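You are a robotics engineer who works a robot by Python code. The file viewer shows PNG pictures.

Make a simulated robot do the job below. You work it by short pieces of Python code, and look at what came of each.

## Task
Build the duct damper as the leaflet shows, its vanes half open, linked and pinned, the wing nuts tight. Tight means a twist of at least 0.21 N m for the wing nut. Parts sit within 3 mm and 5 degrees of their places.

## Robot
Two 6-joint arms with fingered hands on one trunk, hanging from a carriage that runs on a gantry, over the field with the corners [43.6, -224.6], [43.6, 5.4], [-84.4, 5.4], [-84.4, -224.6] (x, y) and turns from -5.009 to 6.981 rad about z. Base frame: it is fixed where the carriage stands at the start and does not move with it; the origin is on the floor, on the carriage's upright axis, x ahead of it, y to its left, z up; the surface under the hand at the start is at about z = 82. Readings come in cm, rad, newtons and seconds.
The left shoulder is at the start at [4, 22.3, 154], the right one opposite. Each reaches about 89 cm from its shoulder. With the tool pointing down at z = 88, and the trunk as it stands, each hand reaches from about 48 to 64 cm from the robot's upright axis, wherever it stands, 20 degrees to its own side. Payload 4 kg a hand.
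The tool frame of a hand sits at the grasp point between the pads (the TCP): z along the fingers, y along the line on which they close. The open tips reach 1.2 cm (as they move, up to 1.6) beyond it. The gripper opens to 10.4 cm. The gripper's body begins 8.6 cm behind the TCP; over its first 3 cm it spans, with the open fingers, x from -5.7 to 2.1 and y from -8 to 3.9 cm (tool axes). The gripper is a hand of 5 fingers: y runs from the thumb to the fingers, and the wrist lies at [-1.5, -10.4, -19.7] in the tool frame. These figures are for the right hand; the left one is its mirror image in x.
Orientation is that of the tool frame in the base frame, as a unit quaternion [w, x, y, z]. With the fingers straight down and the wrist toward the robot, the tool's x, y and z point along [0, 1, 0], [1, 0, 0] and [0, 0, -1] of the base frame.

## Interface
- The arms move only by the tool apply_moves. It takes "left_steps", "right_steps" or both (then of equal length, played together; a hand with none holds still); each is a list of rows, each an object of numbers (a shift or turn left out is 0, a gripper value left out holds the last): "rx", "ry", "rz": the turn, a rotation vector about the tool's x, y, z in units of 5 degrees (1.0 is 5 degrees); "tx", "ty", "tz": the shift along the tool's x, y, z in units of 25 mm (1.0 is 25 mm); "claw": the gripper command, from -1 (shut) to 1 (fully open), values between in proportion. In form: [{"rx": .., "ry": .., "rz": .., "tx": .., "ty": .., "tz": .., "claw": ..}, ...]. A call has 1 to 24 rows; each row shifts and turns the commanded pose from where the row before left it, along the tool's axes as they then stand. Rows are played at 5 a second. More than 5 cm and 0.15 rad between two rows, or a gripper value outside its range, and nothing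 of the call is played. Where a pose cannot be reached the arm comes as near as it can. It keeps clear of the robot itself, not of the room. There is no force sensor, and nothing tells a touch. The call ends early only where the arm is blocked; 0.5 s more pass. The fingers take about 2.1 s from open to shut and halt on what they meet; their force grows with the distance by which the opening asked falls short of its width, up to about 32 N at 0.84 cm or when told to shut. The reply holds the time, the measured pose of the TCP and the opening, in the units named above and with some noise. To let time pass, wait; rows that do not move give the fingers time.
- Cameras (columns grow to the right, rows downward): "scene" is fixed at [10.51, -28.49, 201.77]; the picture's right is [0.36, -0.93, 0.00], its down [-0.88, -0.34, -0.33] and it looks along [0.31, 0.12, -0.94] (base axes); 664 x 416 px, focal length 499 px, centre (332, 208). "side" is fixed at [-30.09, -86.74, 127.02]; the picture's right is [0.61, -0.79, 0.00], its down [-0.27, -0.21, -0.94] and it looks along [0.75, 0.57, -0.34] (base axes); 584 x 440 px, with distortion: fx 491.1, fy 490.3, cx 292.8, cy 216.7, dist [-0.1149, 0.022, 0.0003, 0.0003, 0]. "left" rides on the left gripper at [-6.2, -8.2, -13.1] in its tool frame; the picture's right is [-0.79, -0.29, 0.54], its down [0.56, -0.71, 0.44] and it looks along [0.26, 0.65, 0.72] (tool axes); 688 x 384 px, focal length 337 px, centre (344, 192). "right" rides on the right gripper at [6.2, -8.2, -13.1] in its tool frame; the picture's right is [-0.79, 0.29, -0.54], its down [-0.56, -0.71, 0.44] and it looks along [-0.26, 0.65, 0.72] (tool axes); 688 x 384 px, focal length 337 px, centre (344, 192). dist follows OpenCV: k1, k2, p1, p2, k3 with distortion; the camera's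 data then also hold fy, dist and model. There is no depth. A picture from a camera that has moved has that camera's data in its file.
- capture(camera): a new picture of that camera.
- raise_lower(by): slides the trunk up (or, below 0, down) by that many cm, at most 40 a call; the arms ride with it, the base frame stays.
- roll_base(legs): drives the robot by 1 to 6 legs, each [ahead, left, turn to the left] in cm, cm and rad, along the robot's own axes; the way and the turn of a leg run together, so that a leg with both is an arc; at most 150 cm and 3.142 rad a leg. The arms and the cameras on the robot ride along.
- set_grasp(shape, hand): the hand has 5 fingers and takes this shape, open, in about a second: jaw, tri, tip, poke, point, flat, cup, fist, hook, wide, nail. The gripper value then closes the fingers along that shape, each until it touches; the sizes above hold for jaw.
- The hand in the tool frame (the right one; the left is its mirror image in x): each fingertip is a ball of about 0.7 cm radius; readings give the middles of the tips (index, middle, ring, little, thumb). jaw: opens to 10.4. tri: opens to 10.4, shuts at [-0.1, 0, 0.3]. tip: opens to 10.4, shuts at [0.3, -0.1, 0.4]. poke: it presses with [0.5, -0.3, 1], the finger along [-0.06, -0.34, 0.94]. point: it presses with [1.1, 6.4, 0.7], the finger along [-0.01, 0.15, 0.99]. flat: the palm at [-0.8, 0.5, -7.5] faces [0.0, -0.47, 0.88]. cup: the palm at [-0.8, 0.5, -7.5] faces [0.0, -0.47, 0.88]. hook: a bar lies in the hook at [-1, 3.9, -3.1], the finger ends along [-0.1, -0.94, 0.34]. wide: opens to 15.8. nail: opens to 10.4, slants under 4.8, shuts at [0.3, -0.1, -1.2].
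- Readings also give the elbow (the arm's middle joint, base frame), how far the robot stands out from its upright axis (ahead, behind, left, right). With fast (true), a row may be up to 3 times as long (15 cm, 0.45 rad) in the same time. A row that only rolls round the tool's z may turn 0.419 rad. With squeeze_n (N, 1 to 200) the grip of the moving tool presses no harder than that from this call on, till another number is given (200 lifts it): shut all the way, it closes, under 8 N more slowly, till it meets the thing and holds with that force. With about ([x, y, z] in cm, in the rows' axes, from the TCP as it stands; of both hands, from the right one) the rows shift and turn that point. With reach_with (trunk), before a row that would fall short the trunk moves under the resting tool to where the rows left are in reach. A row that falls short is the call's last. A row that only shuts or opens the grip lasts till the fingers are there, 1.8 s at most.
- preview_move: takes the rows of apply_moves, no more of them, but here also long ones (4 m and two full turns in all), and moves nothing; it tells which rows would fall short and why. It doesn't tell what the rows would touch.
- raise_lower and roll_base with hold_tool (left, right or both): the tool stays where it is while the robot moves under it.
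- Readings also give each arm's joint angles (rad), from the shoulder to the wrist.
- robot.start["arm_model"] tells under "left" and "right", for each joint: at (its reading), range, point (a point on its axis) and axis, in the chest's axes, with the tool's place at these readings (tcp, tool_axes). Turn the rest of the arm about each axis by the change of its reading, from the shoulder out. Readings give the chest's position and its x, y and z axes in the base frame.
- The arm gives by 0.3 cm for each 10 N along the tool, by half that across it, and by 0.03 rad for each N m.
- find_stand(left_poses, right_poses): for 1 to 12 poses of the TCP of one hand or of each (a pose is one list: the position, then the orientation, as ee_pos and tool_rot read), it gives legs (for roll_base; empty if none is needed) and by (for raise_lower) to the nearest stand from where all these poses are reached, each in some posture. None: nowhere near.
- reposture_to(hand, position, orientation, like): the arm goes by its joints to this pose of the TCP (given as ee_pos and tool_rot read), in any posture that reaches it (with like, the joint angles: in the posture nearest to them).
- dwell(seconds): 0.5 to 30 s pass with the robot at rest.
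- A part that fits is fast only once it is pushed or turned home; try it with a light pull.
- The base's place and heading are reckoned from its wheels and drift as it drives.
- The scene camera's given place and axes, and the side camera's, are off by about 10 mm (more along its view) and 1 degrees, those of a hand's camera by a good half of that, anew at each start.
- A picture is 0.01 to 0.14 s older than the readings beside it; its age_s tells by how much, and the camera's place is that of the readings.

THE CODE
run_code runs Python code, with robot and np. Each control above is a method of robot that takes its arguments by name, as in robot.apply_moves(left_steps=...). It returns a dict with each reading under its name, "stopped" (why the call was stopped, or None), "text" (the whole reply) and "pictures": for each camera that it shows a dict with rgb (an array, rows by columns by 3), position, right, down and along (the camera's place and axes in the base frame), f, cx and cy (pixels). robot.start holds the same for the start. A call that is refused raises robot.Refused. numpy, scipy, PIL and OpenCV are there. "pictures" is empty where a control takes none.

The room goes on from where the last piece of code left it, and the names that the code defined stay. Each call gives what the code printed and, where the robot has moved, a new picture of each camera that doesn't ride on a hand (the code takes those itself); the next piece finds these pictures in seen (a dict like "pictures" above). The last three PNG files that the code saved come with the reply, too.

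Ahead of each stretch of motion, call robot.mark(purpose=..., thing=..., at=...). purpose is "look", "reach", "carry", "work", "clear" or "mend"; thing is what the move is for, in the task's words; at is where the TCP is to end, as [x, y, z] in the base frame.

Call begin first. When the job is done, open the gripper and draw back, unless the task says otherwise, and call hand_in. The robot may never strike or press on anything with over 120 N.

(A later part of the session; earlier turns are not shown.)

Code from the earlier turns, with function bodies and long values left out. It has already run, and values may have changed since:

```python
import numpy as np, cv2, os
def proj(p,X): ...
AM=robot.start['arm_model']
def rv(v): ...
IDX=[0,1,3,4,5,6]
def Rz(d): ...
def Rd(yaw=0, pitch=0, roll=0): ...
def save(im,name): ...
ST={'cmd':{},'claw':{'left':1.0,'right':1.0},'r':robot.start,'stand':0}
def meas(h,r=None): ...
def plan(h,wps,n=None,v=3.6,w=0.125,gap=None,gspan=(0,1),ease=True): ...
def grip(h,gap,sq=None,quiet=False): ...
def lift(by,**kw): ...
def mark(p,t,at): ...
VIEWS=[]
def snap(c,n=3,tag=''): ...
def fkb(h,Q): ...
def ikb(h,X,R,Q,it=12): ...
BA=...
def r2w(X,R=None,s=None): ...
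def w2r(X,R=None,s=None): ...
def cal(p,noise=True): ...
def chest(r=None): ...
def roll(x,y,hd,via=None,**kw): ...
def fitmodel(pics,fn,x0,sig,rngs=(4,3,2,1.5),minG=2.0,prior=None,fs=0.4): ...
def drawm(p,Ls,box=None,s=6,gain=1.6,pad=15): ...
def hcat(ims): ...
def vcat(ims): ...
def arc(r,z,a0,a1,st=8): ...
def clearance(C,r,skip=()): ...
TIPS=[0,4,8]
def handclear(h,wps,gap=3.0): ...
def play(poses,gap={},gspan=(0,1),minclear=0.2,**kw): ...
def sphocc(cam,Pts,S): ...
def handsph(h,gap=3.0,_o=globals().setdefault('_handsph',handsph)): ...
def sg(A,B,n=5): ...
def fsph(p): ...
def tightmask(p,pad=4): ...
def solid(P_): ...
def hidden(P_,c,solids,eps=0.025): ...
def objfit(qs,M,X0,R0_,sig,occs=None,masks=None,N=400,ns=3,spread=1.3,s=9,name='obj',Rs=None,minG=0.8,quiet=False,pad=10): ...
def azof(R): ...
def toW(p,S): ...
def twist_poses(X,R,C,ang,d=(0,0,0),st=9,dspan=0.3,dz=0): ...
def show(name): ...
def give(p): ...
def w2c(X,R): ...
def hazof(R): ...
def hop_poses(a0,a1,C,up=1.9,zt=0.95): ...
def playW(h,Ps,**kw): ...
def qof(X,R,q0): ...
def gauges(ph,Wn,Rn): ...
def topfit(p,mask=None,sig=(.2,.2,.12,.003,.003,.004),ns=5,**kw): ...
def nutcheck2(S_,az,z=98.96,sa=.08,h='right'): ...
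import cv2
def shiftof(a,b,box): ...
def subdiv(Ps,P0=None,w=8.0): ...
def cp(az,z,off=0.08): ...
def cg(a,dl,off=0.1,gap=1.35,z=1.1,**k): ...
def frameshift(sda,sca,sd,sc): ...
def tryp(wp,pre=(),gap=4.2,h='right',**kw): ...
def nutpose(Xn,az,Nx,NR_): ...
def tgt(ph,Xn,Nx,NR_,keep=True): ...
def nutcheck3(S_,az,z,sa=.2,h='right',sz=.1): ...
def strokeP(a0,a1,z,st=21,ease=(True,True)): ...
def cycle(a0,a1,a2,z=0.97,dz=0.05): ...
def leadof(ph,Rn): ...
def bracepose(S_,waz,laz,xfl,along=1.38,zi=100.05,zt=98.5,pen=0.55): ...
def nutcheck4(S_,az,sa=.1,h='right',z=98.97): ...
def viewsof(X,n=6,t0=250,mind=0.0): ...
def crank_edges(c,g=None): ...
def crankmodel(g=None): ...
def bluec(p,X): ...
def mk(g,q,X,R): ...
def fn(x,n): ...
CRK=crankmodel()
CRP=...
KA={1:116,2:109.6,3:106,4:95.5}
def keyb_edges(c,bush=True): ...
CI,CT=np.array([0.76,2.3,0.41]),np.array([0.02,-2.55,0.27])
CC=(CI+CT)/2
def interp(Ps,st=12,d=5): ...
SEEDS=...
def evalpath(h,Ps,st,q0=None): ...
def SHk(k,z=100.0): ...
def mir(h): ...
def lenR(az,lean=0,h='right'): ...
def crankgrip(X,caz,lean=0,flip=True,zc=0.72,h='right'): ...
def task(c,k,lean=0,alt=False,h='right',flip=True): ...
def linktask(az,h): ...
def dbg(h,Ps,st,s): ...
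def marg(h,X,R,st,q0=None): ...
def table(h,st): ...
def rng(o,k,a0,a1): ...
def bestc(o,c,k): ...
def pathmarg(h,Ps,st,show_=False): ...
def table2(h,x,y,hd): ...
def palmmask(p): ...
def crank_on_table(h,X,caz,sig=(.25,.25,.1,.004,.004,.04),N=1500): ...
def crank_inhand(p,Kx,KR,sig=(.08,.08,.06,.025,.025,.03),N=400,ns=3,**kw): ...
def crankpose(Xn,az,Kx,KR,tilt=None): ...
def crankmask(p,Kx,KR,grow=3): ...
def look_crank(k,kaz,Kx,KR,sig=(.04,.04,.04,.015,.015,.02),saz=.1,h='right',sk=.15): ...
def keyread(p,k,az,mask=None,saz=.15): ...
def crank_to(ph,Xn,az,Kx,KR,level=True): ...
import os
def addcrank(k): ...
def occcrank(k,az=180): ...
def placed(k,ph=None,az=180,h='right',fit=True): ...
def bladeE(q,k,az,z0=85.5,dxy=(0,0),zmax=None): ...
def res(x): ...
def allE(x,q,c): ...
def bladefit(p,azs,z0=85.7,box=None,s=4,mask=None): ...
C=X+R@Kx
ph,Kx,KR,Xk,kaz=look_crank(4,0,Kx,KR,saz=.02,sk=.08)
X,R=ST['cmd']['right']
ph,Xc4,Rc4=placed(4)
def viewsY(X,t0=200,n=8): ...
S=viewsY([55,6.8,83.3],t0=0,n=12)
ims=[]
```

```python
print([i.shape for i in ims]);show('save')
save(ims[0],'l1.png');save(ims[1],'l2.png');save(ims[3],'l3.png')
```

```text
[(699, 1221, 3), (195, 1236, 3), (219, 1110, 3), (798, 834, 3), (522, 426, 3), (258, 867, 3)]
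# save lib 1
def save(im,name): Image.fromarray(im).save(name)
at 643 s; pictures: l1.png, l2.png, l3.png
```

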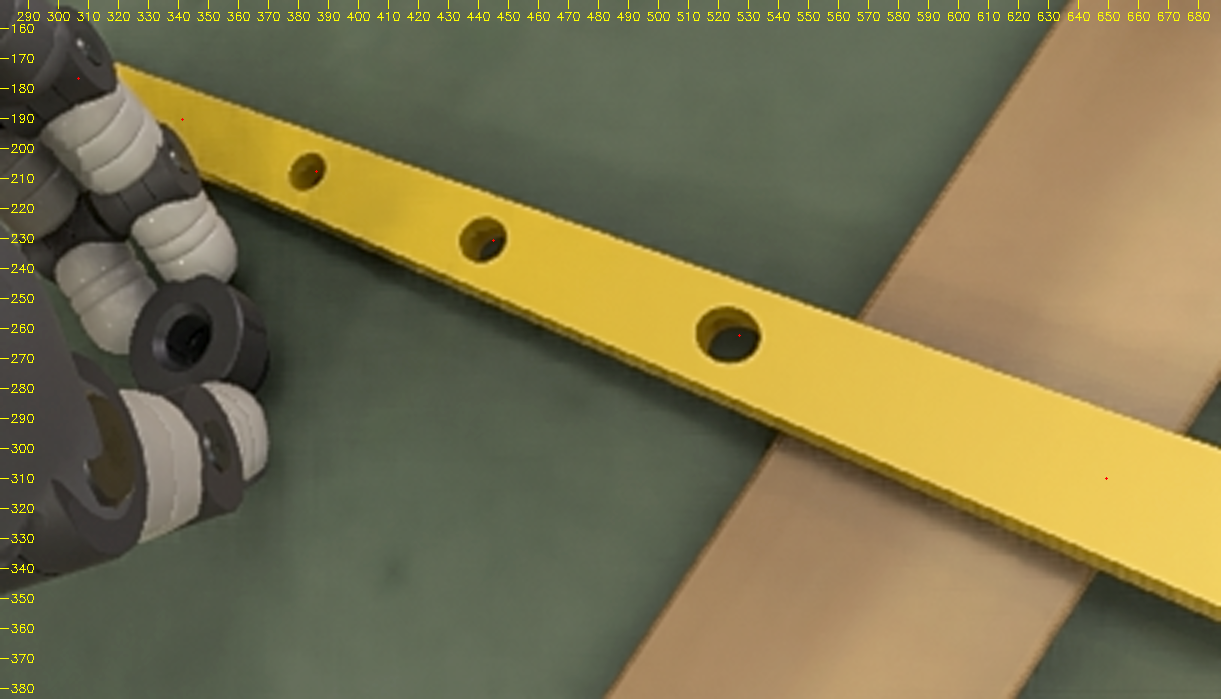

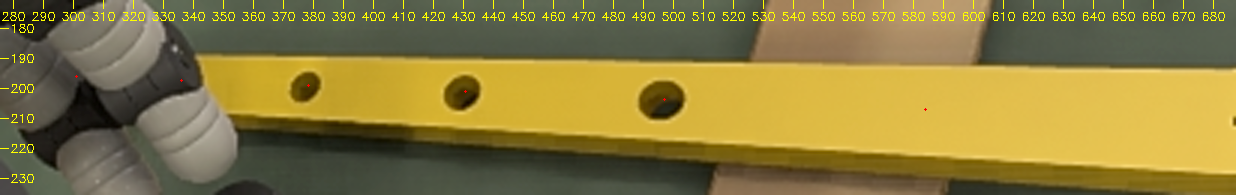

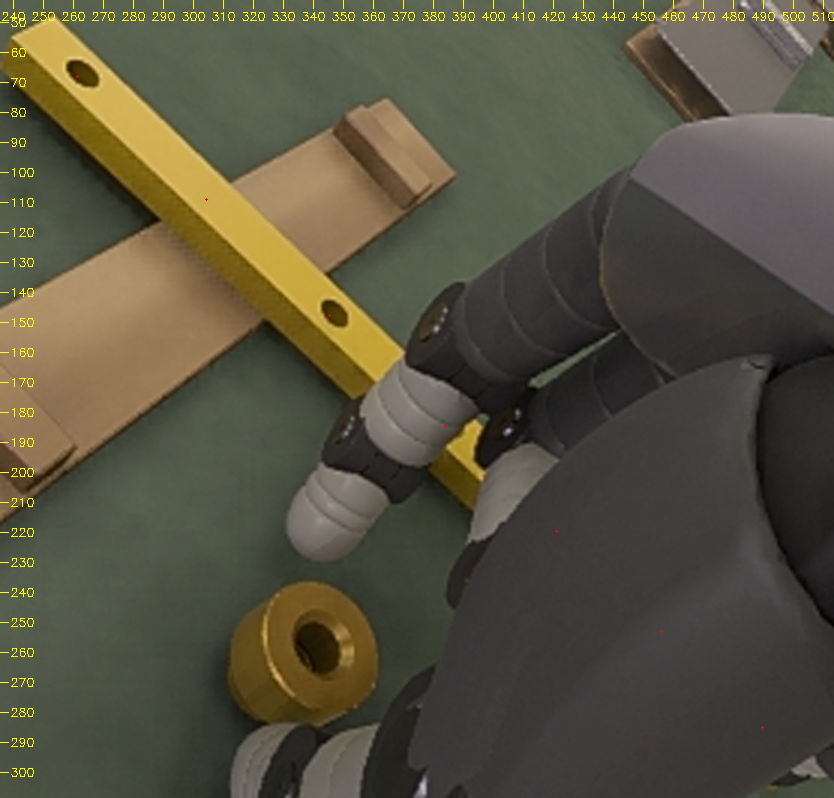

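```python
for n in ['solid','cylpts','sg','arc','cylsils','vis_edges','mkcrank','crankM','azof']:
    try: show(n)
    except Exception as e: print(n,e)
print(CRK.keys());os.system("grep -n -B12 'CRK *=' lib*.py | cut -c1-260 | tail -30 > /tmp/g.txt");print(open('/tmp/g.txt').read()[:2500])
```

```text
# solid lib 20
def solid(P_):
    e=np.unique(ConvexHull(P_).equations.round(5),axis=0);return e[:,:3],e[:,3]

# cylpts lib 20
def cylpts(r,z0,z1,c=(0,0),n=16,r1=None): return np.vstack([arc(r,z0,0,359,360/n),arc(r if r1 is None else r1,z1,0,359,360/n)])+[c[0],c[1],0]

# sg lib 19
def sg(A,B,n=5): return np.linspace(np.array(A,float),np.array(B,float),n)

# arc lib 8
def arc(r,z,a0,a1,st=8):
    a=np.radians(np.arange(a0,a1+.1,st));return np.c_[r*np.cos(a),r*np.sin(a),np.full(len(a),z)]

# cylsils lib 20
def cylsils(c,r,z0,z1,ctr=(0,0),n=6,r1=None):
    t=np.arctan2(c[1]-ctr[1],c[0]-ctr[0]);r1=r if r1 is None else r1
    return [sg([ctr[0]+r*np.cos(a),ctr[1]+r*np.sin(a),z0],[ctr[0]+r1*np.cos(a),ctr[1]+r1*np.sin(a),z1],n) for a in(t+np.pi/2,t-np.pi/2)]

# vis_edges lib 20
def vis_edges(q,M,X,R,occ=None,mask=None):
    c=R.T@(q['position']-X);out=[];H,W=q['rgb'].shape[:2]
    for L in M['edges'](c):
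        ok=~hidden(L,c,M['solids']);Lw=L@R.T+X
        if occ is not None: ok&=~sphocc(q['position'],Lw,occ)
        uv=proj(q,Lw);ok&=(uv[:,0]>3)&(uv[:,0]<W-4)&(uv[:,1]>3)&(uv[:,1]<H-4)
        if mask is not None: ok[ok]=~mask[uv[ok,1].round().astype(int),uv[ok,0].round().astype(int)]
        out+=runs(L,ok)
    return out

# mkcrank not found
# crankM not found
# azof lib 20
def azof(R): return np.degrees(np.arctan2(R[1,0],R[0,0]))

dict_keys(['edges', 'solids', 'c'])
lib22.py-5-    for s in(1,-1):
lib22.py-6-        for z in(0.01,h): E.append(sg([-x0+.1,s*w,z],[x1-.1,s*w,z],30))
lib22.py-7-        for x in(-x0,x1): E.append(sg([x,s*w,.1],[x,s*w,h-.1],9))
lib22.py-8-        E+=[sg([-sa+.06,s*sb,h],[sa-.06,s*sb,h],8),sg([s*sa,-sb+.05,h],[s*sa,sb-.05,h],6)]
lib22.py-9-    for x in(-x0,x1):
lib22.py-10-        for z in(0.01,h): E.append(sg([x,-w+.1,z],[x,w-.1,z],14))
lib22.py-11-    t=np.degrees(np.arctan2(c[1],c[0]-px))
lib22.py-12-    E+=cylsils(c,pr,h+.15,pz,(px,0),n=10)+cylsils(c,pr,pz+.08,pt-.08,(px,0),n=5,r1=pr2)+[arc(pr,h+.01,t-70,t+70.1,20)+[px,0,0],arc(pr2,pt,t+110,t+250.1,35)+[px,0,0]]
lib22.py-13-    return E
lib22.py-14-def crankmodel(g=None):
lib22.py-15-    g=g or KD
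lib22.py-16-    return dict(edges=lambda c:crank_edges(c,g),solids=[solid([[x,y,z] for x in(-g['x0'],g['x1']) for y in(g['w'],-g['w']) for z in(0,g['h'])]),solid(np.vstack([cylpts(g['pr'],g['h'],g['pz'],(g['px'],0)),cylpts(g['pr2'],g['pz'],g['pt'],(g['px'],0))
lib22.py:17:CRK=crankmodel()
at 643 s; pictures: none, as the robot has not moved
```

```python
src='''
LD=dict(hl=11.4,w=0.75,t=0.9,r=0.37,rm=0.37)
def link_edges(c,g):
    hl,w,t=g['hl'],g['w'],g['t'];E=[]   # origin: middle of the bottom face, x along the bar
    for s in(1,-1):
        for z in(0.005,t): E.append(sg([-hl+.15,s*w,z],[hl-.15,s*w,z],60));E.append(sg([s*hl,-w+.1,z],[s*hl,w-.1,z],8))
        for s2 in(1,-1): E.append(sg([s*hl,s2*w,.1],[s*hl,s2*w,t-.1],5))
    for x in(-10.5,-3.5,0,3.5,10.5): E.append(arc(g['rm'] if x==0 else g['r'],t,0,345,18)+[x,0,0])
    return E
def linkmodel(g=None):
    g=dict(g or LD)
    return dict(edges=lambda c:link_edges(c,g),solids=[solid([[x,y,z] for x in(-g['hl'],g['hl']) for y in(g['w'],-g['w']) for z in(0,g['t'])])],c=np.array([0,0,g['t']/2]))
def yellowmask(p,grow=5):
    a=p['rgb'].astype(float);m=((a[...,0]-a[...,2])>0.55*a[...,0])&(a[...,1]>0.68*a[...,0])&(a[...,0]>50)
    m=cv2.morphologyEx(m.astype(np.uint8),cv2.MORPH_OPEN,np.ones((2,2),np.uint8))
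    return cv2.dilate(m,np.ones((2*grow+1,2*grow+1),np.uint8))==0
'''
open('lib26.py','w').write(src);exec(src)
LNK=linkmodel();d=np.array([67.5,8.5,83.0])-[46.8,5.57,83.5];RL=Rz(np.degrees(np.arctan2(d[1],d[0])))@rv([0,0.024,0]);XL=np.array([57.2,7.06,82.35])
ids=[15,12,17,217,76,382,383];qs=[cal(VIEWS[i]) for i in ids];ms=[yellowmask(VIEWS[i],4)|tightmask(VIEWS[i],2) for i in ids]
PL=[]
for i,q,m in zip(ids,qs,ms):
    X,R,im=objfit([q],LNK,XL,RL,(.25,.25,.2,.01,.006,.012),masks=[m],N=800,ns=3,name='link%d'%i,s=3);PL.append((X,R,im))
save(PL[0][2],'l1.png');save(PL[3][2],'l2.png');save(PL[6][2],'l3.png')
```

```text
Traceback (most recent call last):
  File "code401", line 23, in <module>
    X,R,im=objfit([q],LNK,XL,RL,(.25,.25,.2,.01,.006,.012),masks=[m],N=800,ns=3,name='link%d'%i,s=3);PL.append((X,R,im))
           ~~~~~~^^^^^^^^^^^^^^^^^^^^^^^^^^^^^^^^^^^^^^^^^^^^^^^^^^^^^^^^^^^^^^^^^^^^^^^^^^^^^^^^^^^
ValueError: need at least one array to concatenate
at 643 s; pictures: none, as the robot has not moved
```

```python
p=VIEWS[15];print(p['rgb'][205,560],p['rgb'][222,560],p['rgb'][180,560],VIEWS[383]['rgb'][110,72])
def yellowmask(p,grow=5):
    a=p['rgb'].astype(float);m=((a[...,0]-a[...,2])>0.5*a[...,0])&(a[...,1]>0.73*a[...,0])&(a[...,0]>50)
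    m=cv2.morphologyEx(m.astype(np.uint8),cv2.MORPH_OPEN,np.ones((2,2),np.uint8))
    return cv2.dilate(m,np.ones((2*grow+1,2*grow+1),np.uint8))==0
ms=[yellowmask(VIEWS[i],4) for i in ids];print([(~m).sum() for m in ms],[(tightmask(VIEWS[i],2)).sum() for i in ids])
save(vcat([hcat([(VIEWS[i]['rgb']*(1-0.7*m[...,None])).astype(np.uint8) for i,m in list(zip(ids,ms))[j:j+2]]) for j in(0,2,4)]),'l1.png')
```

```text
[218 177  54] [116  86   3] [143 110  74] [197 157  29]
[np.int64(21228), np.int64(32085), np.int64(25464), np.int64(11029), np.int64(16437), np.int64(17430), np.int64(16571)] [np.int64(87978), np.int64(87978), np.int64(87978), np.int64(87978), np.int64(87978), np.int64(87978), np.int64(87978)]
at 643 s; pictures: l1.png
```

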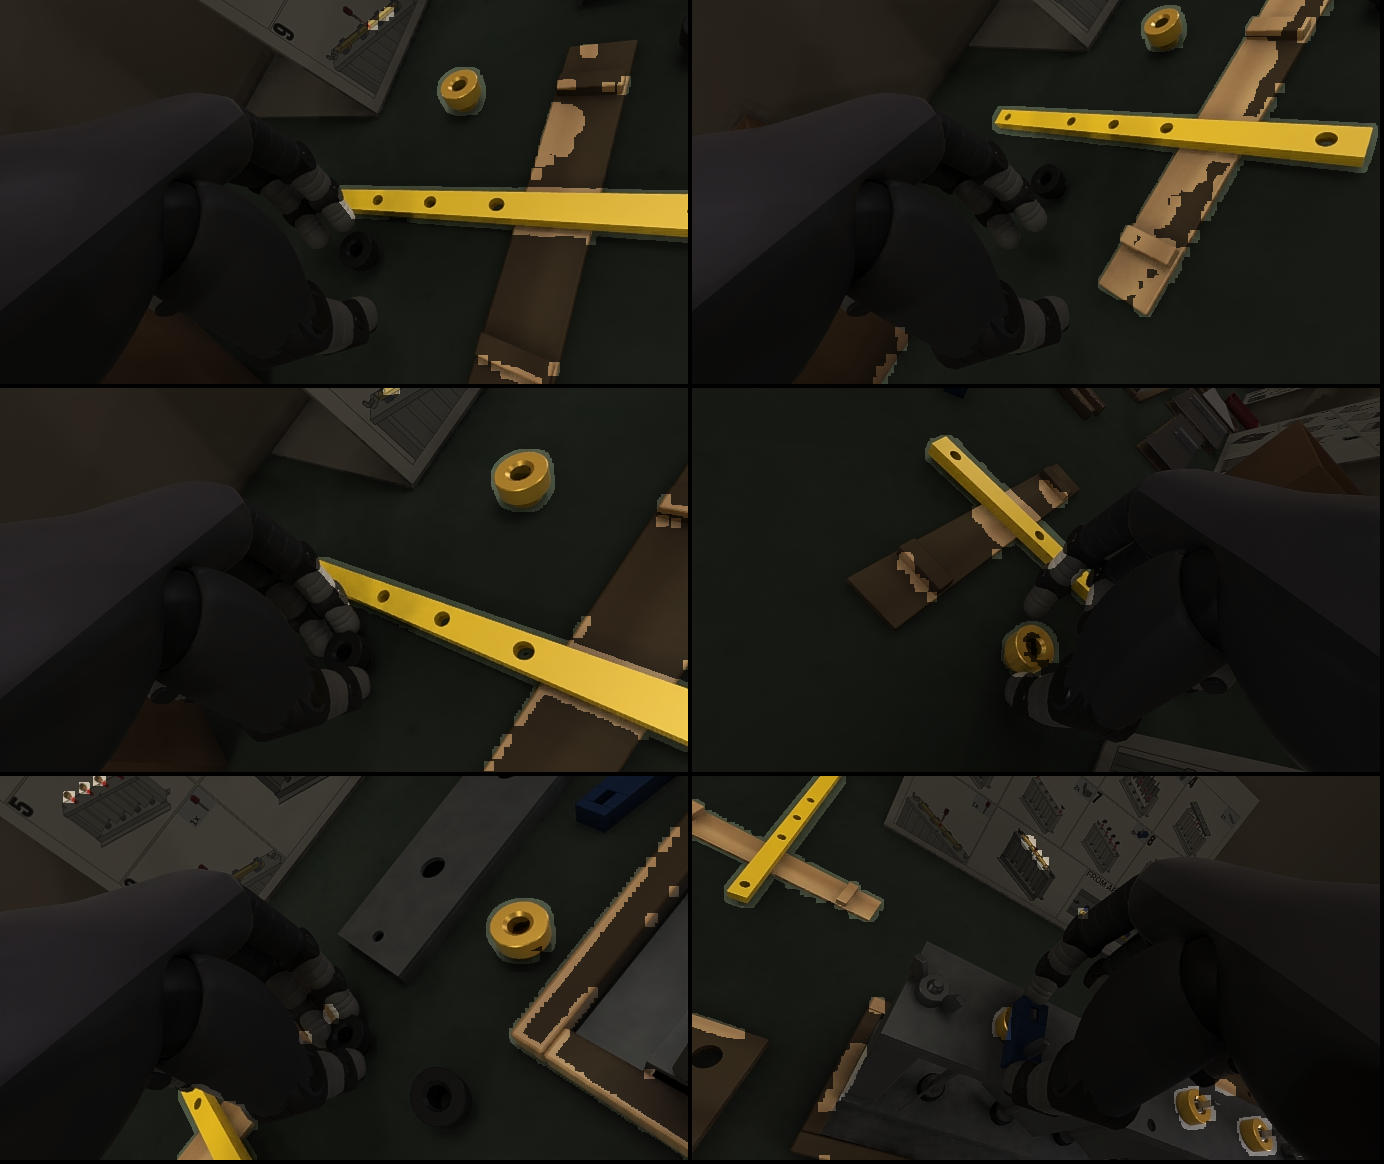

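```python
ids=[15,12,17,217,382,383];qs=[cal(VIEWS[i]) for i in ids];ms=[yellowmask(VIEWS[i],4)|palmmask(VIEWS[i]) for i in ids]
oc=[toW(VIEWS[i],fsph(VIEWS[i])+[0,0,0,0.3]) for i in ids]
PL=[objfit([q],LNK,XL,RL,(.25,.25,.2,.01,.006,.012),masks=[m],occs=[o],N=800,ns=3,name='link%d'%i,s=3) for i,q,m,o in zip(ids,qs,ms,oc)]
keys=['hl','w','t','r','rm']
def gdim(x): return {k:LD[k]+x[i] for i,k in enumerate(keys)}
def visflags(k):
    X,R,_=PL[k];q=qs[k];c=R.T@(q['position']-X);out=[]
    for L in link_edges(c,LD):
        ok=~hidden(L,c,LNK['solids']);Lw=L@R.T+X;ok&=~sphocc(q['position'],Lw,oc[k]);uv=proj(q,Lw);ok&=(uv[:,0]>3)&(uv[:,0]<684)&(uv[:,1]>3)&(uv[:,1]<380)
        ok[ok]=~ms[k][uv[ok,1].round().astype(int),uv[ok,0].round().astype(int)];out.append(ok)
    return out
VF=[visflags(k) for k in range(len(ids))]
def fn(x,k):
    X,R,_=PL[k];y=x[5+6*k:11+6*k];R2=rv(y[3:])@R;g=gdim(x)
    return [(L[o]-[0,0,g['t']-LD['t']])@R2.T+X+y[:3] for L,o in zip(link_edges(None,g),VF[k]) if o.sum()>=3]
x,sd,e=fitmodel(qs,fn,np.zeros(5+6*len(ids)),[.3,.15,.2,.08,.08]+[.2,.2,.2,.01,.005,.008]*len(ids),rngs=(4,3,2,1.5),minG=1.5)
print(gdim(x),sd[:5],e)
for k in range(len(ids)):
    X,R,_=PL[k];y=x[5+6*k:11+6*k];R2=rv(y[3:])@R;print(ids[k],X+y[:3]-[0,0,x[2]],R2[:,0].round(3),R2[:,2].round(3),'az %.1f'%azof(R2))
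save(drawm(qs[1],fn(x,1),None,3,1.2),'l1.png');save(drawm(qs[3],fn(x,3),None,6,1.2),'l2.png');save(drawm(qs[2],fn(x,2),None,3,1.2),'l3.png')
```

```text
link15 moved [ 0.06 -0.05 -0.12] [0.09 0.08 0.36] sd [0.12 0.06 0.16] [0.57 0.34 0.51] q 0.88 [11.7 11.7 11.7]
link12 moved [ 0.2  -0.07 -0.16] [ 0.09 -0.07  0.15] sd [0.12 0.06 0.11] [0.53 0.27 0.23] q 0.68 [11.3 11.3 11.3]
link17 moved [-0.   -0.04 -0.26] [-0.03  0.09  0.42] sd [0.25 0.06 0.17] [0.57 0.34 0.37] q 0.78 [11.6 11.6 11.1]
link217 moved [-0.03  0.15  0.02] [-1.   -0.06  0.2 ] sd [0.02 0.07 0.05] [0.39 0.27 0.36] q 0.75 [10.6 10.6 10.6]
link382 moved [-0.01  0.26 -0.38] [ 0.7  -0.36  0.38] sd [0.1  0.05 0.1 ] [0.43 0.25 0.1 ] q 0.68 [11.4 11.3 11.3]
link383 moved [-0.01  0.35 -0.54] [ 0.61 -0.31  0.4 ] sd [0.09 0.05 0.11] [0.45 0.21 0.08] q 0.75 [11.3 11.3 11.3]
{'hl': np.float64(11.395873929923596), 'w': np.float64(0.7169164109906713), 't': np.float64(0.7981082047309795), 'r': np.float64(0.3460109600340527), 'rm': np.float64(0.3513479894442076)} [0.02 0.   0.01 0.   0.01] 0.2051638999453023
15 [57.31  7.02 82.31] [ 0.99  0.15 -0.03] [0.03 0.   1.  ] az 8.4
12 [57.34  7.03 82.32] [ 0.99  0.14 -0.02] [ 0.02 -0.    1.  ] az 8.3
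17 [57.19  7.05 82.25] [ 0.99  0.14 -0.03] [0.03 0.   1.  ] az 8.2
217 [57.18  7.16 82.51] [ 0.99  0.14 -0.03] [0.02 0.01 1.  ] az 8.2
382 [57.2   7.29 82.07] [ 0.99  0.15 -0.01] [ 0.02 -0.    1.  ] az 8.4
383 [57.14  7.36 81.97] [ 0.99  0.15 -0.02] [ 0.02 -0.    1.  ] az 8.5
at 643 s; pictures: l1.png, l2.png, l3.png
```

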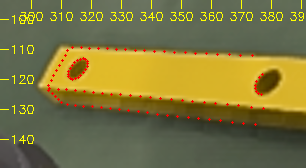

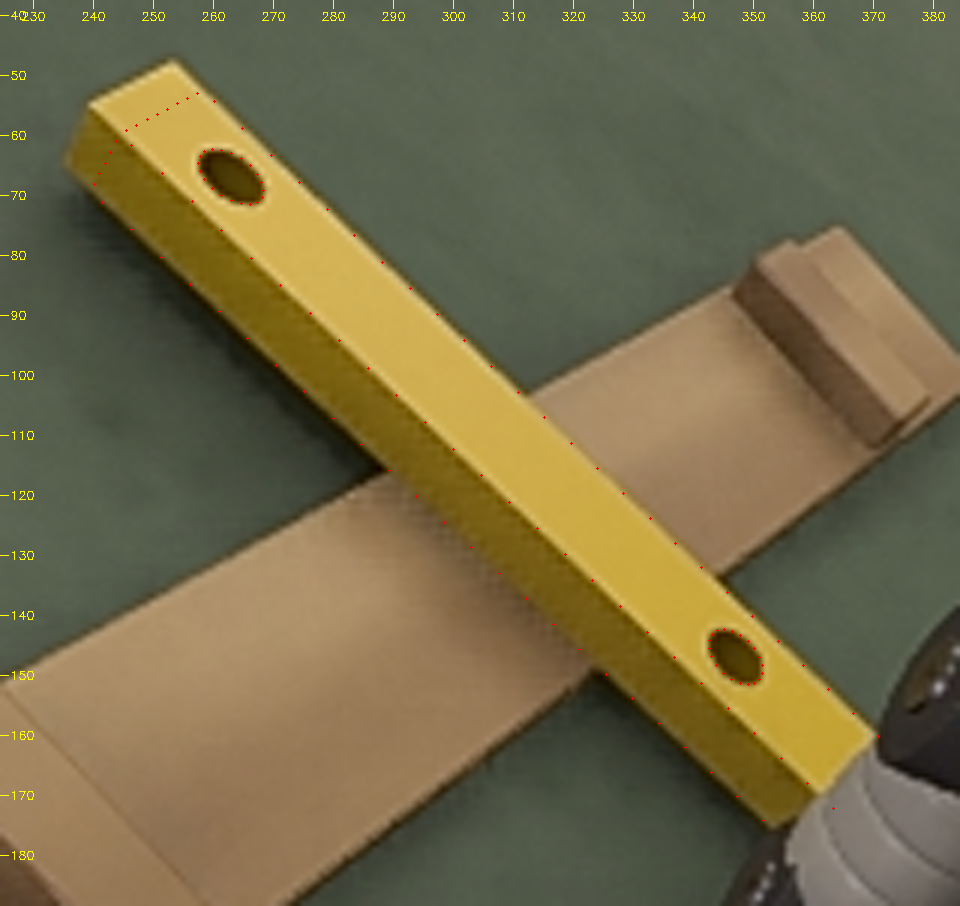

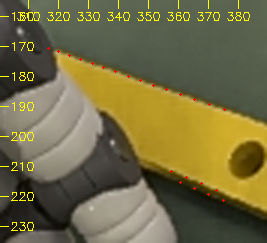

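```python
LD.update(hl=11.88,w=0.71,t=0.8,r=0.35,rm=0.35);LNK=linkmodel()
XL=np.array([57.25,7.08,82.45]);RL=Rz(8.3)@rv([0,0.026,0])
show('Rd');print(CI,CT,CC);print(np.array(AM['right']['range']).round(2),len(SEEDS))
def segs_for(c,k,lean,alt):
    X,caz=CRP[c];G=crankgrip(X,caz,lean,True,zc=0.85);a=KA[k]+180*alt;a=caz+((a-caz+180)%360-180)
    d=((180-a+180)%360-180);tw=np.linspace(a,a+d+6*np.sign(d),4)
    return [G,(G[0]+[0,0,4],G[1])],interp([crankgrip(SHk(k,100.05),t,lean,True) for t in tw],20)
KA[2]=107;KA[3]=103.5
def bestz(Ps,x,y,hd,zs):
    r=[(evalpath('right',Ps,(x,y,z,hd))[0],z) for z in zs];return max(r)
import time;t0=time.time()
A=segs_for(1,2,0,False);B=segs_for(4,3,25,True);B2=segs_for(4,3,25,False)
Lp=[(XL+[0,0,.8],Rd(98+90)),(XL+[0,0,4],Rd(98+90))];print(Rd(90),lenR(0))
for st in[(-12,-10,55),(-24.6,-9.2,33.8)]:
    print(st,[bestz(P_,*st,(138,144,150,156,162)) for P_ in(A[0],A[1],B[0],B[1],B2[1])],time.time()-t0)
```

```text
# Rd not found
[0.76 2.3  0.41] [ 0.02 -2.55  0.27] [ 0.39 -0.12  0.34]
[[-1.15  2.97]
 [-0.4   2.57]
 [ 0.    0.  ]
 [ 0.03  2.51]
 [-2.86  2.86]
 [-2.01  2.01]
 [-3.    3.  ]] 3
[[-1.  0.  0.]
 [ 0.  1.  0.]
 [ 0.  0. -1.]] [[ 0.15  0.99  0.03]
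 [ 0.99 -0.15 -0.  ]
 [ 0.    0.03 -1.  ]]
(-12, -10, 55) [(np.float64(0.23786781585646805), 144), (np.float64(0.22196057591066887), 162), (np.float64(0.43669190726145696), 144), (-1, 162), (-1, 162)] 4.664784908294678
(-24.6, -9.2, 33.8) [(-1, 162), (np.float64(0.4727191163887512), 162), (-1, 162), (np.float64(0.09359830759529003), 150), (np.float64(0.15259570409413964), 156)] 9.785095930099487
at 643 s; pictures: none, as the robot has not moved
```

```python
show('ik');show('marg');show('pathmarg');print(SEEDS)
```

```text
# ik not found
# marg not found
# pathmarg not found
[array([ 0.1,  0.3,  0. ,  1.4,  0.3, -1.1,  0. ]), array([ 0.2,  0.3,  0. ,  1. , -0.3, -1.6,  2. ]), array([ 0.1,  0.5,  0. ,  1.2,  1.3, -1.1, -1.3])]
at 643 s; pictures: none, as the robot has not moved
```

```python
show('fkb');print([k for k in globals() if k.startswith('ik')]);o=fkb('right',np.array(SEEDS));print([np.shape(a) for a in o],IDX)
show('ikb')
```

```text
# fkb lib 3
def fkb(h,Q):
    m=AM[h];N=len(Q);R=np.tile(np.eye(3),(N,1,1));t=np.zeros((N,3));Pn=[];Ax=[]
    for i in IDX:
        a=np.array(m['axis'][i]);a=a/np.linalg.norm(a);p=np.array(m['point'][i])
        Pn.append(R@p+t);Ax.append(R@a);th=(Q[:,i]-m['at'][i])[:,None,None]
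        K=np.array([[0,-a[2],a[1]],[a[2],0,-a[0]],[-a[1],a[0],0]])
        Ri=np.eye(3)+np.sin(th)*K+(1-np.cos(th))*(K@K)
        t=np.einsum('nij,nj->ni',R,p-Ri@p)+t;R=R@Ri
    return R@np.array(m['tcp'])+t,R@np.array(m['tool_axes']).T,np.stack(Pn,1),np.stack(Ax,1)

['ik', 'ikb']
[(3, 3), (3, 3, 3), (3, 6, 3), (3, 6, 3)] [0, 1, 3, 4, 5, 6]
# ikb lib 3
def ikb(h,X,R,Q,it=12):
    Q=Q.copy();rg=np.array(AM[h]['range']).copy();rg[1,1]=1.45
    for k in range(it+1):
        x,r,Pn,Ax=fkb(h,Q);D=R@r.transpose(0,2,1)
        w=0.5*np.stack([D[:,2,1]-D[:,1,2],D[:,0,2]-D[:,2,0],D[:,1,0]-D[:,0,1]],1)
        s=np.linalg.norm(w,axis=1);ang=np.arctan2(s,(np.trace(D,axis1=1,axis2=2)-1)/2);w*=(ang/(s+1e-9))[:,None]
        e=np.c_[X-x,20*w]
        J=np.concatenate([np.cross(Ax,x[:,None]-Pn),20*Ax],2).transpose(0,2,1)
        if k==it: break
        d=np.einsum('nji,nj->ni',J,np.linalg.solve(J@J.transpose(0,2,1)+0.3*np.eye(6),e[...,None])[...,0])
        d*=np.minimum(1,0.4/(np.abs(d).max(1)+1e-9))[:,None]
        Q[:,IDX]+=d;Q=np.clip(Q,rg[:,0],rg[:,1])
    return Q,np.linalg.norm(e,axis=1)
at 643 s; pictures: none, as the robot has not moved
```

```python
src='''
def margb(h,Ps,S,seeds=None):
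    """best margin of a pose sequence for many stands S (x,y,z,heading)"""
    S=np.array(S,float);N=len(S);a=np.radians(S[:,3]);Rc=np.zeros((N,3,3));Rc[:,0,0]=Rc[:,1,1]=np.cos(a);Rc[:,1,0]=np.sin(a);Rc[:,0,1]=-np.sin(a);Rc[:,2,2]=1
    rg=np.array(AM[h]['range']);best=np.full(N,-1.0);QB=np.zeros((N,len(Ps),7));sg_=1 if h=='right' else -1
    for s in (SEEDS if seeds is None else seeds):
        Q=np.tile(s,(N,1));m=np.full(N,9.0);QQ=[]
        for i,(X,R) in enumerate(Ps):
            Q,e=ikb(h,np.einsum('nji,nj->ni',Rc,X-S[:,:3]),Rc.transpose(0,2,1)@R,Q,it=25 if i==0 else 7);QQ.append(Q)
            mg=np.minimum(np.minimum(Q-rg[:,0],rg[:,1]-Q)[:,IDX].min(1),np.minimum(-Q[:,5]*sg_-0.3,Q[:,3]-0.45));m=np.minimum(m,np.where(e>0.15,-1,mg))
        u=m>best;best[u]=m[u];QB[u]=np.stack(QQ,1)[u]
    return best,QB
'''
open('lib26.py','a').write(src);exec(src)
zs=[138,143,148,153,158,162]
G_=[(x,y,hd) for x in(-24,-20,-16,-12,-8,-4) for y in(-24,-18,-12,-6,0) for hd in(20,30,40,50,60,70)]
S=[(x,y,z,hd) for x,y,hd in G_ for z in zs]
SEG={'c1':A[0],'s2':A[1],'s3':segs_for(1,3,0,False)[1],'c4':B[0],'s2l':segs_for(4,2,25,False)[1],'s3l':B2[1],'s3la':B[1],'s2la':segs_for(4,2,25,True)[1],
 'Lp':[(XL+[0,0,.8],Rd(98.3))],'Lm':[(XL+[0,0,.8],Rd(-81.7))],'Lpl':[(np.array([33.3,-25.96,101.9]),Rd(0))]}
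t0=time.time();M={k:margb('right',v,S)[0].reshape(len(G_),len(zs)) for k,v in SEG.items()};print(time.time()-t0)
mx={k:v.max(1) for k,v in M.items()}
sc=np.minimum.reduce([mx['c1'],mx['c4'],np.maximum(np.minimum(mx['s2'],np.maximum(mx['s3l'],mx['s3la'])),np.minimum(mx['s3'],np.maximum(mx['s2l'],mx['s2la']))),np.maximum(mx['Lp'],mx['Lm']),mx['Lpl']])
for i in np.argsort(-sc)[:8]: print(G_[i],'%.2f'%sc[i],{k:'%.2f@%d'%(mx[k][i],zs[M[k][i].argmax()]) for k in M})
```

```text
18.960175037384033
(-12, -18, 60) 0.18 {'c1': '0.24@138', 's2': '0.15@162', 's3': '0.18@162', 'c4': '0.42@148', 's2l': '0.19@158', 's3l': '0.03@158', 's3la': '-1.00@138', 's2la': '-1.00@138', 'Lp': '0.21@138', 'Lm': '-1.00@138', 'Lpl': '0.34@162'}
(-8, -18, 60) 0.17 {'c1': '0.18@143', 's2': '0.15@162', 's3': '0.18@162', 'c4': '0.42@153', 's2l': '0.17@158', 's3l': '0.01@158', 's3la': '-1.00@138', 's2la': '-1.00@138', 'Lp': '0.58@138', 'Lm': '-1.00@138', 'Lpl': '0.30@162'}
(-12, -24, 70) 0.14 {'c1': '0.25@138', 's2': '0.09@162', 's3': '0.14@162', 'c4': '0.24@148', 's2l': '0.16@158', 's3l': '0.02@158', 's3la': '-1.00@138', 's2la': '-1.00@138', 'Lp': '0.23@138', 'Lm': '-1.00@138', 'Lpl': '0.33@162'}
(-8, -24, 70) 0.12 {'c1': '0.21@138', 's2': '0.07@162', 's3': '0.12@162', 'c4': '0.25@153', 's2l': '0.17@158', 's3l': '0.01@158', 's3la': '-1.00@138', 's2la': '-1.00@138', 'Lp': '0.59@138', 'Lm': '-1.00@138', 'Lpl': '0.30@162'}
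(-4, -24, 70) 0.12 {'c1': '0.18@138', 's2': '0.08@162', 's3': '0.12@162', 'c4': '0.26@158', 's2l': '0.15@158', 's3l': '0.00@162', 's3la': '-1.00@138', 's2la': '-1.00@138', 'Lp': '0.72@138', 'Lm': '-1.00@138', 'Lpl': '0.28@162'}
(-4, -18, 60) 0.12 {'c1': '0.12@143', 's2': '0.16@162', 's3': '0.19@162', 'c4': '0.32@153', 's2l': '0.14@158', 's3l': '-1.00@138', 's3la': '-1.00@138', 's2la': '-1.00@138', 'Lp': '0.80@138', 'Lm': '-1.00@138', 'Lpl': '0.26@162'}
(-4, -24, 60) 0.08 {'c1': '0.08@138', 's2': '0.13@162', 's3': '0.13@162', 'c4': '0.36@153', 's2l': '0.15@162', 's3l': '0.12@158', 's3la': '-1.00@138', 's2la': '0.01@158', 'Lp': '0.59@138', 'Lm': '-1.00@138', 'Lpl': '0.33@162'}
(-8, -12, 50) 0.07 {'c1': '0.09@143', 's2': '0.23@162', 's3': '0.25@162', 'c4': '0.52@148', 's2l': '0.07@153', 's3l': '-1.00@138', 's3la': '-1.00@138', 's2la': '-0.19@162', 'Lp': '0.53@138', 'Lm': '-1.00@138', 'Lpl': '0.31@162'}
at 643 s; pictures: none, as the robot has not moved
```

```python
zs=[138,141,144,147,150,153,156,159,162]
for st in[(-11,-18,60),(-12,-16,57),(-14,-16,58)]:
    S=[(st[0],st[1],z,st[2]) for z in zs];print(st,zs)
    for k in['c4','s2l','c1','s3','Lp','Lpl']: print(k.ljust(4),margb('right',SEG[k],S)[0].round(2))
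for k in['c4','s2l','c1','s3']: print(k,handclear('right',SEG[k],4.8))
print(ST['r']['text'][-1500:])
```

```text
(-11, -18, 60) [138, 141, 144, 147, 150, 153, 156, 159, 162]
c4   [ 0.05  0.17  0.27  0.36  0.44  0.21 -1.   -1.   -1.  ]
s2l  [-1.   -1.   -1.   -1.   -1.    0.08  0.15  0.16  0.09]
c1   [ 0.22  0.22 -0.01 -1.   -1.   -1.   -1.   -1.   -1.  ]
s3   [-1.   -1.   -1.   -1.   -1.   -1.    0.01  0.09  0.18]
Lp   [ 0.34 -0.1  -1.   -1.   -1.   -1.   -1.   -1.   -1.  ]
Lpl  [-1.   -1.   -1.    0.05  0.12  0.18  0.23  0.28  0.33]
(-12, -16, 57) [138, 141, 144, 147, 150, 153, 156, 159, 162]
c4   [ 0.18  0.28  0.38  0.46  0.42 -1.   -1.   -1.   -1.  ]
s2l  [-1.   -1.   -1.   -1.   -1.    0.08  0.16  0.12  0.05]
c1   [ 0.21  0.22  0.   -1.   -1.   -1.   -1.   -1.   -1.  ]
s3   [-1.   -1.   -1.   -1.   -1.   -1.    0.03  0.11  0.2 ]
Lp   [ 0.2 -1.  -1.  -1.  -1.  -1.  -1.  -1.  -1. ]
Lpl  [-1.   -1.   -1.    0.    0.11  0.18  0.23  0.29  0.34]
(-14, -16, 58) [138, 141, 144, 147, 150, 153, 156, 159, 162]
c4   [ 0.25  0.34  0.43  0.51  0.23 -1.   -1.   -1.   -1.  ]
s2l  [-1.   -1.   -1.   -1.   -1.    0.06  0.16  0.12  0.04]
c1   [ 0.26  0.19 -0.06 -1.   -1.   -1.   -1.   -1.   -1.  ]
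s3   [-1.   -1.   -1.   -1.   -1.   -1.    0.04  0.13  0.21]
Lp   [-1. -1. -1. -1. -1. -1. -1. -1. -1.]
Lpl  [-1.   -1.   -1.   -1.    0.06  0.16  0.23  0.29  0.35]
c4 (0.24, 0, 4, 'table')
s2l (0.76, 47, 26, 'S3')
c1 (0.9, 0, 8, 'table')
s3 (1.1, 23, 0, 'B3')
clock: 643.5
left_ee_pos: [-7.81, 49.83, 118.6]
left_tool_rot: [0.0, 0.47, 0.882, 0.03]
left_finger_gap: 3.36
left_shape: tri
left_fingertips: [[-0.76, 2.38, 0.41], [1.01, 2.3, 0.44], [2.68, -0.76, -5.52], [4.19, -0.95, -6.22], [0.01, -2.36, 0.33]]
left_joint angles: [-0.063, 0.616, 0.0, 2.101, 0.431, -1.278, 0.302]
left_elbow: [-43.83, 28.72, 127.43]
right_ee_pos: [34.41, -36.92, 105.39]
right_tool_rot: [-0.045, 0.765, 0.64, 0.062]
right_finger_gap: 4.74
right_shape: tip
right_fingertips: [[0.73, 3.01, 0.42], [-0.98, -0.42, -4.73], [-2.62, -0.74, -5.59], [-4.2, -1.03, -6.29], [0.03, -3.2, 0.25]]
right_joint angles: [-0.653, 0.953, 0.0, 1.775, 0.084, -0.674, 1.532]
right_elbow: [-1.38, -54.59, 138.17]
right joints allow a turn about the tool's z of: [1.92, -0.524]
trunk travel left (down, up): [-73.1, 6.9]
robot x, y, heading: [-24.62, -9.52, 0.585]
stands out: [52.8, 13.0, 49.7, 62.8]
chest position: [-24.6, -9.23, 155.72]
chest axes: [[0.831, 0.5563, 0.0], [-0.5563, 0.831, 0.0], [0.0, 0.0, 1.0]]
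at 643 s; pictures: none, as the robot has not moved
```

```python
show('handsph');print(TIPS);S_=handsph('right',4.8);print(S_[:10].round(2),len(S_))
for lean in(15,20,25):
    G=crankgrip(*CRP[4],lean,True,zc=0.85);C=S_[:,:3]@G[1].T+G[0];D,names=clearance(C[None],S_[:,3]);D=D[0]
    o=np.argsort(D.min(1))[:7];print(lean,[(int(i),round(D[i].min(),2),names[D[i].argmin()]) for i in o])
```

```text
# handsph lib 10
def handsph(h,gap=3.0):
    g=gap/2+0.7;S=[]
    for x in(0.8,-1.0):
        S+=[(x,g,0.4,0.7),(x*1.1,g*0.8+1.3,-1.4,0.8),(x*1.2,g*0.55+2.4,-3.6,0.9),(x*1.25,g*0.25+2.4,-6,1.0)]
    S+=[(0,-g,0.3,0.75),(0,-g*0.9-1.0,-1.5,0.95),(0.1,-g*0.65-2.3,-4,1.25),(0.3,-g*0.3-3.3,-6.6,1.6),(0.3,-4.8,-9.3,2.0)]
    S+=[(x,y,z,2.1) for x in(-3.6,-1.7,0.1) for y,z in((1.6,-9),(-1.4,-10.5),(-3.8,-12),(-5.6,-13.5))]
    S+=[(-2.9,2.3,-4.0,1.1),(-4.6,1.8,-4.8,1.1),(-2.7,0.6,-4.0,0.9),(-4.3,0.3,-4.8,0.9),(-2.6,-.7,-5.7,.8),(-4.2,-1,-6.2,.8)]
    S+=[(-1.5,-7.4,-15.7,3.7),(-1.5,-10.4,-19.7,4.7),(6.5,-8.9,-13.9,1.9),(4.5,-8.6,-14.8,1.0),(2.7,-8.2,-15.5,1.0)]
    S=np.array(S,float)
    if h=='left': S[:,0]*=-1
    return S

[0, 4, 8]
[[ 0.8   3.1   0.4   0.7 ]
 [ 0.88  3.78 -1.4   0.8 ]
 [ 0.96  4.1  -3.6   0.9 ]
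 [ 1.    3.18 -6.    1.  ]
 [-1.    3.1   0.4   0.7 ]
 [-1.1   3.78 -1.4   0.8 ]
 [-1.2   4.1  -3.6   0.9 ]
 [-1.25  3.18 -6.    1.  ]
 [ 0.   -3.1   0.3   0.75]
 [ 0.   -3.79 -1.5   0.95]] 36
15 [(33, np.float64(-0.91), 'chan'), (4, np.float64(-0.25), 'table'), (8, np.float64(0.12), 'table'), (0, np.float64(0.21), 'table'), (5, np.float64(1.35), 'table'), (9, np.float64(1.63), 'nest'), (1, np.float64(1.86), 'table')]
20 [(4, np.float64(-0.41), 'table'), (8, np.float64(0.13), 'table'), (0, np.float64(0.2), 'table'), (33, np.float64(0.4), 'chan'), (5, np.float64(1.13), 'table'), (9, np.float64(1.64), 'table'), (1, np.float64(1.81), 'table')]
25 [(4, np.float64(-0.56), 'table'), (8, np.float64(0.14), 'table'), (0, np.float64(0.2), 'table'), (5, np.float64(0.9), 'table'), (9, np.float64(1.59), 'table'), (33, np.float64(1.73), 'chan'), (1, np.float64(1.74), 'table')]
at 643 s; pictures: none, as the robot has not moved
```

```python
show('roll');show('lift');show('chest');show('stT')
st1=(-11,-18,60);ch,Rch=r2w(*chest());X,R=r2w(*meas('right'));q0=np.array(ST['r']['right_joint angles'])
Xn=np.r_[st1[:2],ch[2]]+Rz(st1[2])@Rch.T@(X-ch);Rn=Rz(st1[2])@Rch.T@R;print(Xn)
G=crankgrip(*CRP[4],25,True,zc=0.85)
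for zt in(148,150):
    Ps=interp([(Xn+[0,0,zt-ch[2]],Rn),(G[0]+[3,0,9],G[1]),(G[0]+[0,0,3.3],G[1]),G],8,3)
    m,Qe=evalpath('right',Ps,(st1[0],st1[1],zt,st1[2]),q0);print(m,np.abs(np.diff(Qe,axis=0)).max().round(2),handclear('right',Ps[:-2],4.8));print(np.degrees(Qe[::2]).round(0))
```

```text
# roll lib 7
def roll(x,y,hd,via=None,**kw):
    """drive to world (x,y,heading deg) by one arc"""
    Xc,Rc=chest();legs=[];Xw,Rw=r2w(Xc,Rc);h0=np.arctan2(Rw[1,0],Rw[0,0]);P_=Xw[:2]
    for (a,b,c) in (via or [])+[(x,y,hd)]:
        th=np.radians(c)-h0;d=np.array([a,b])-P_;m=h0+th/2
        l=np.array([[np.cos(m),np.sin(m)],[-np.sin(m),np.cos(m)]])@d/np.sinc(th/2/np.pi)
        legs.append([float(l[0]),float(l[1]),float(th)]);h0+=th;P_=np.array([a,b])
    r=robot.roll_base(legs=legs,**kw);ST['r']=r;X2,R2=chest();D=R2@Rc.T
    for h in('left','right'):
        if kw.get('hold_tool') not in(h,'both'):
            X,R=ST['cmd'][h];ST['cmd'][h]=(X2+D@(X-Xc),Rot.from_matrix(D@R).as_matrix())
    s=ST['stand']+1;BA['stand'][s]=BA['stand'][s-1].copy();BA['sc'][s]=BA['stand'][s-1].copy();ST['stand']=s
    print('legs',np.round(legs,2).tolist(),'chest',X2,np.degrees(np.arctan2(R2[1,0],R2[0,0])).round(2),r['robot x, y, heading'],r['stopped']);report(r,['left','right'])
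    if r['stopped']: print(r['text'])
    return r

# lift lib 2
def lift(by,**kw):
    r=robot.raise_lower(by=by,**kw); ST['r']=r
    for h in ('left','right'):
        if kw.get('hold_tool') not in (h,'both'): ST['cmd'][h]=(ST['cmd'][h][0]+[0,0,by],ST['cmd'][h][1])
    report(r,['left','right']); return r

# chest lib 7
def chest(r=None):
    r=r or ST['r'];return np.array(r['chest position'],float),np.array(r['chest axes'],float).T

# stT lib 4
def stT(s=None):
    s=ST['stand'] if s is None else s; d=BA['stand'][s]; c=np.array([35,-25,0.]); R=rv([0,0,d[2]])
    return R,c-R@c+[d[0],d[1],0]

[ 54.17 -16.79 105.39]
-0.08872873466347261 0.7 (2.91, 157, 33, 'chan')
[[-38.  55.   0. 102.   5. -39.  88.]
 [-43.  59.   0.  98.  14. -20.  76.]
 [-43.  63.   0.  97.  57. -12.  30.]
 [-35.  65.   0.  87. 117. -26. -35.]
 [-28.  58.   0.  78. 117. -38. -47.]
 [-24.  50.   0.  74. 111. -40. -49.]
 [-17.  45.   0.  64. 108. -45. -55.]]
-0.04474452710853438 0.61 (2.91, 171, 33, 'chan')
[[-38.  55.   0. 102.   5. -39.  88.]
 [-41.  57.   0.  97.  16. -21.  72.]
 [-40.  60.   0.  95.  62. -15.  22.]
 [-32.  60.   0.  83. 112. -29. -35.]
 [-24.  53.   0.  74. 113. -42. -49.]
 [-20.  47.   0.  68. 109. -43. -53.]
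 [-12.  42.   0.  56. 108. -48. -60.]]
at 643 s; pictures: none, as the robot has not moved
```

```python
def pathq(Ps,st,q0,h='right'):
    ch_=np.array(st[:3],float);Rc=Rz(st[3]);q=q0.copy();Q=[]
    for X,R in Ps:
        q,e=ikb(h,(Rc.T@(X-ch_))[None],(Rc.T@R)[None],q[None],it=10);q=q[0];Q.append(q)
        if e[0]>0.15: return None
    return np.array(Q)
def qmarg(Q,h='right'):
    rg=np.array(AM[h]['range']);return min(np.minimum(Q-rg[:,0],rg[:,1]-Q)[:,IDX].min(),np.abs(Q[:,5]).min()-0.3,Q[:,3].min()-0.45)
for zt in(155.7,149):
  for d,az,ln in[((0,0,0),50,25),((-3,0,-6),50,25),((-3,0,-6),45,0),((-3,0,-6),60,0),((-3,0,-6),35,25),((-3,0,-8),35,30),((-3,0,-10),30,25)]:
    X0=Xn+[0,0,zt-ch[2]];Ps=interp([(X0,Rn),(X0+d,lenR(az,ln)),(G[0]+[1,0,3.3+zt-149+2],G[1])],8,3);Q=pathq(Ps,(st1[0],st1[1],zt,st1[2]),q0)
    print(zt,d,az,ln,None if Q is None else (round(qmarg(Q),2),np.abs(np.diff(Q,axis=0)).max().round(2),len(Ps)))
```

```text
155.7 (0, 0, 0) 50 25 (np.float64(-0.12), np.float64(1.01), 10)
155.7 (-3, 0, -6) 50 25 (np.float64(-0.01), np.float64(0.63), 9)
155.7 (-3, 0, -6) 45 0 (np.float64(0.07), np.float64(0.52), 9)
155.7 (-3, 0, -6) 60 0 (np.float64(0.07), np.float64(0.49), 10)
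155.7 (-3, 0, -6) 35 25 (np.float64(-0.05), np.float64(0.51), 9)
155.7 (-3, 0, -8) 35 30 (np.float64(-0.06), np.float64(0.66), 10)
155.7 (-3, 0, -10) 30 25 (np.float64(-0.03), np.float64(0.4), 11)
149 (0, 0, 0) 50 25 (np.float64(-0.12), np.float64(1.01), 10)
149 (-3, 0, -6) 50 25 (np.float64(-0.01), np.float64(0.63), 9)
149 (-3, 0, -6) 45 0 (np.float64(0.07), np.float64(0.52), 9)
149 (-3, 0, -6) 60 0 (np.float64(0.07), np.float64(0.49), 10)
149 (-3, 0, -6) 35 25 (np.float64(-0.05), np.float64(0.51), 9)
149 (-3, 0, -8) 35 30 (np.float64(-0.06), np.float64(0.66), 10)
149 (-3, 0, -10) 30 25 (np.float64(-0.03), np.float64(0.4), 11)
at 643 s; pictures: none, as the robot has not moved
```

```python
zt=149;X0=Xn+[0,0,zt-ch[2]];res=[]
for d in[(-2,0,-4),(-3,0,-7),(0,0,-6),(-4,-2,-3)]:
  for az,ln in[(45,-10),(55,-10),(65,-10),(65,0),(75,0),(55,-20)]:
    Ps=interp([(X0,Rn),(X0+d,lenR(az,ln)),(G[0]+[2,0,6],G[1]),(G[0]+[0,0,3.3],G[1])],8,3);Q=pathq(Ps,(st1[0],st1[1],zt,st1[2]),q0)
    if Q is not None: res.append((round(qmarg(Q),2),np.abs(np.diff(Q,axis=0)).max().round(2),len(Ps),d,az,ln,handclear('right',Ps[:-1],4.8)))
for r in sorted(res,key=lambda r:r[1])[:8]: print(r)
print(handclear('right',[(Xn,Rn),(X0,Rn)],4.8))
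```

```text
(np.float64(0.07), np.float64(0.32), 14, (-3, 0, -7), 75, 0, (4.56, 154, 33, 'chan'))
(np.float64(0.07), np.float64(0.33), 14, (0, 0, -6), 75, 0, (4.56, 168, 33, 'chan'))
(np.float64(0.04), np.float64(0.35), 14, (-2, 0, -4), 75, 0, (4.56, 150, 33, 'chan'))
(np.float64(0.1), np.float64(0.4), 13, (0, 0, -6), 65, 0, (4.56, 165, 33, 'chan'))
(np.float64(0.08), np.float64(0.44), 13, (-3, 0, -7), 65, 0, (4.45, 78, 33, 'S2'))
(np.float64(0.09), np.float64(0.44), 14, (0, 0, -6), 55, -10, (4.37, 64, 33, 'K1'))
(np.float64(0.08), np.float64(0.44), 14, (0, 0, -6), 65, -10, (4.56, 167, 33, 'chan'))
(np.float64(0.09), np.float64(0.46), 16, (0, 0, -6), 55, -20, (1.85, 60, 33, 'K1'))
(11.27, 68, 10, 'chan')
at 643 s; pictures: none, as the robot has not moved
```

```python
mark('reach','blue crank 3',w2r(G[0]))
roll(*st1);lift(-6.7)
ph=snap('right',4);save(topfit(ph,tightmask(ph,7),sig=(.6,.6,.2,.004,.004,.012),ns=14,rngs=(8,5,3,2,1.5),stand=True),'b.png')
```

```text
legs [[3.05, -15.92, 0.46]] chest [-11.48 -17.86 155.72] 59.23 [-11.29, -18.07, 1.032] None
left t=645.4 pos [-21.41  42.55 118.64] err [ 0.3  -0.35  0.09] rot err(deg) [ 0.24 -0.02 -0.34] gap 3.36 
right t=645.4 pos [ 54.   -17.48 105.44] err [-0.02 -0.36  0.01] rot err(deg) [ 0.57 -0.01 -0.91] gap 4.74 
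left t=646.8 pos [-21.36  42.7  111.93] err [ 0.35 -0.2   0.08] rot err(deg) [ 0.27  0.09 -0.22] gap 3.36 
right t=646.8 pos [ 53.93 -17.5   98.77] err [-0.09 -0.38  0.04] rot err(deg) [ 0.56 -0.02 -0.84] gap 4.74 
Traceback (most recent call last):
  File "code413", line 3, in <module>
    ph=snap('right',4);save(topfit(ph,tightmask(ph,7),sig=(.6,.6,.2,.004,.004,.012),ns=14,rngs=(8,5,3,2,1.5),stand=True),'b.png')
                            ~~~~~~^^^^^^^^^^^^^^^^^^^^^^^^^^^^^^^^^^^^^^^^^^^^^^^^^^^^^^^^^^^^^^^^^^^^^^^^^^^^^^^^^^^^^^
  File "code314", line 2, in topfit
    def topfit(p,mask=None,sig=(.2,.2,.12,.003,.003,.004),ns=5,**kw): return _topfit0(p,mask,sig=sig,ns=ns,**kw)
                                                                             ~~~~~~~~^^^^^^^^^^^^^^^^^^^^^^^^^^^
ValueError: need at least one array to concatenate
at 647 s; pictures: scene, side
```

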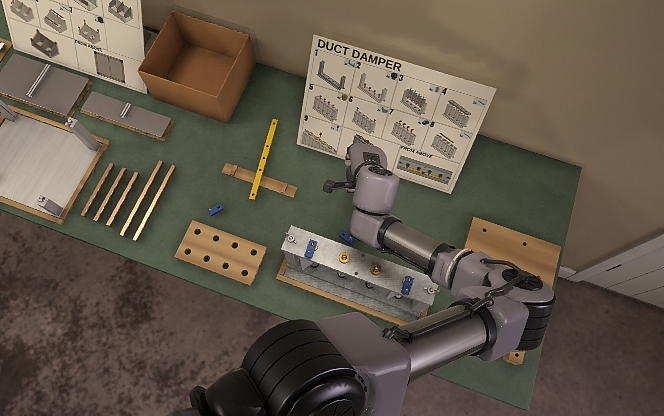

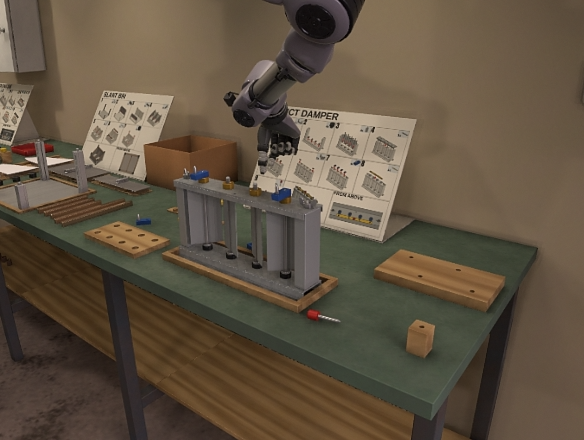

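```python
q=cal(ph);X,R,im=objfit([q],LNK,XL,RL,(.5,.5,.2,.006,.006,.015),masks=[yellowmask(ph,8)|palmmask(ph)],occs=[toW(ph,fsph(ph)+[0,0,0,0.2])],N=2000,ns=4,name='link',s=3)
print(X-XL,azof(R));save(im,'a.png');save(ph['rgb'],'b.png');print(BA['stand'][ST['stand']])
```

```text
link moved [-0.01 -0.23 -0.06] [0.1  0.17 0.08] sd [0.04 0.08 0.1 ] [0.31 0.23 0.17] q 0.95 [11.9 11.9 11.9 11.9]
[-0.01 -0.23 -0.06] 8.37881553188731
[ 0.02 -0.14  0.  ]
at 647 s; pictures: a.png, b.png
```

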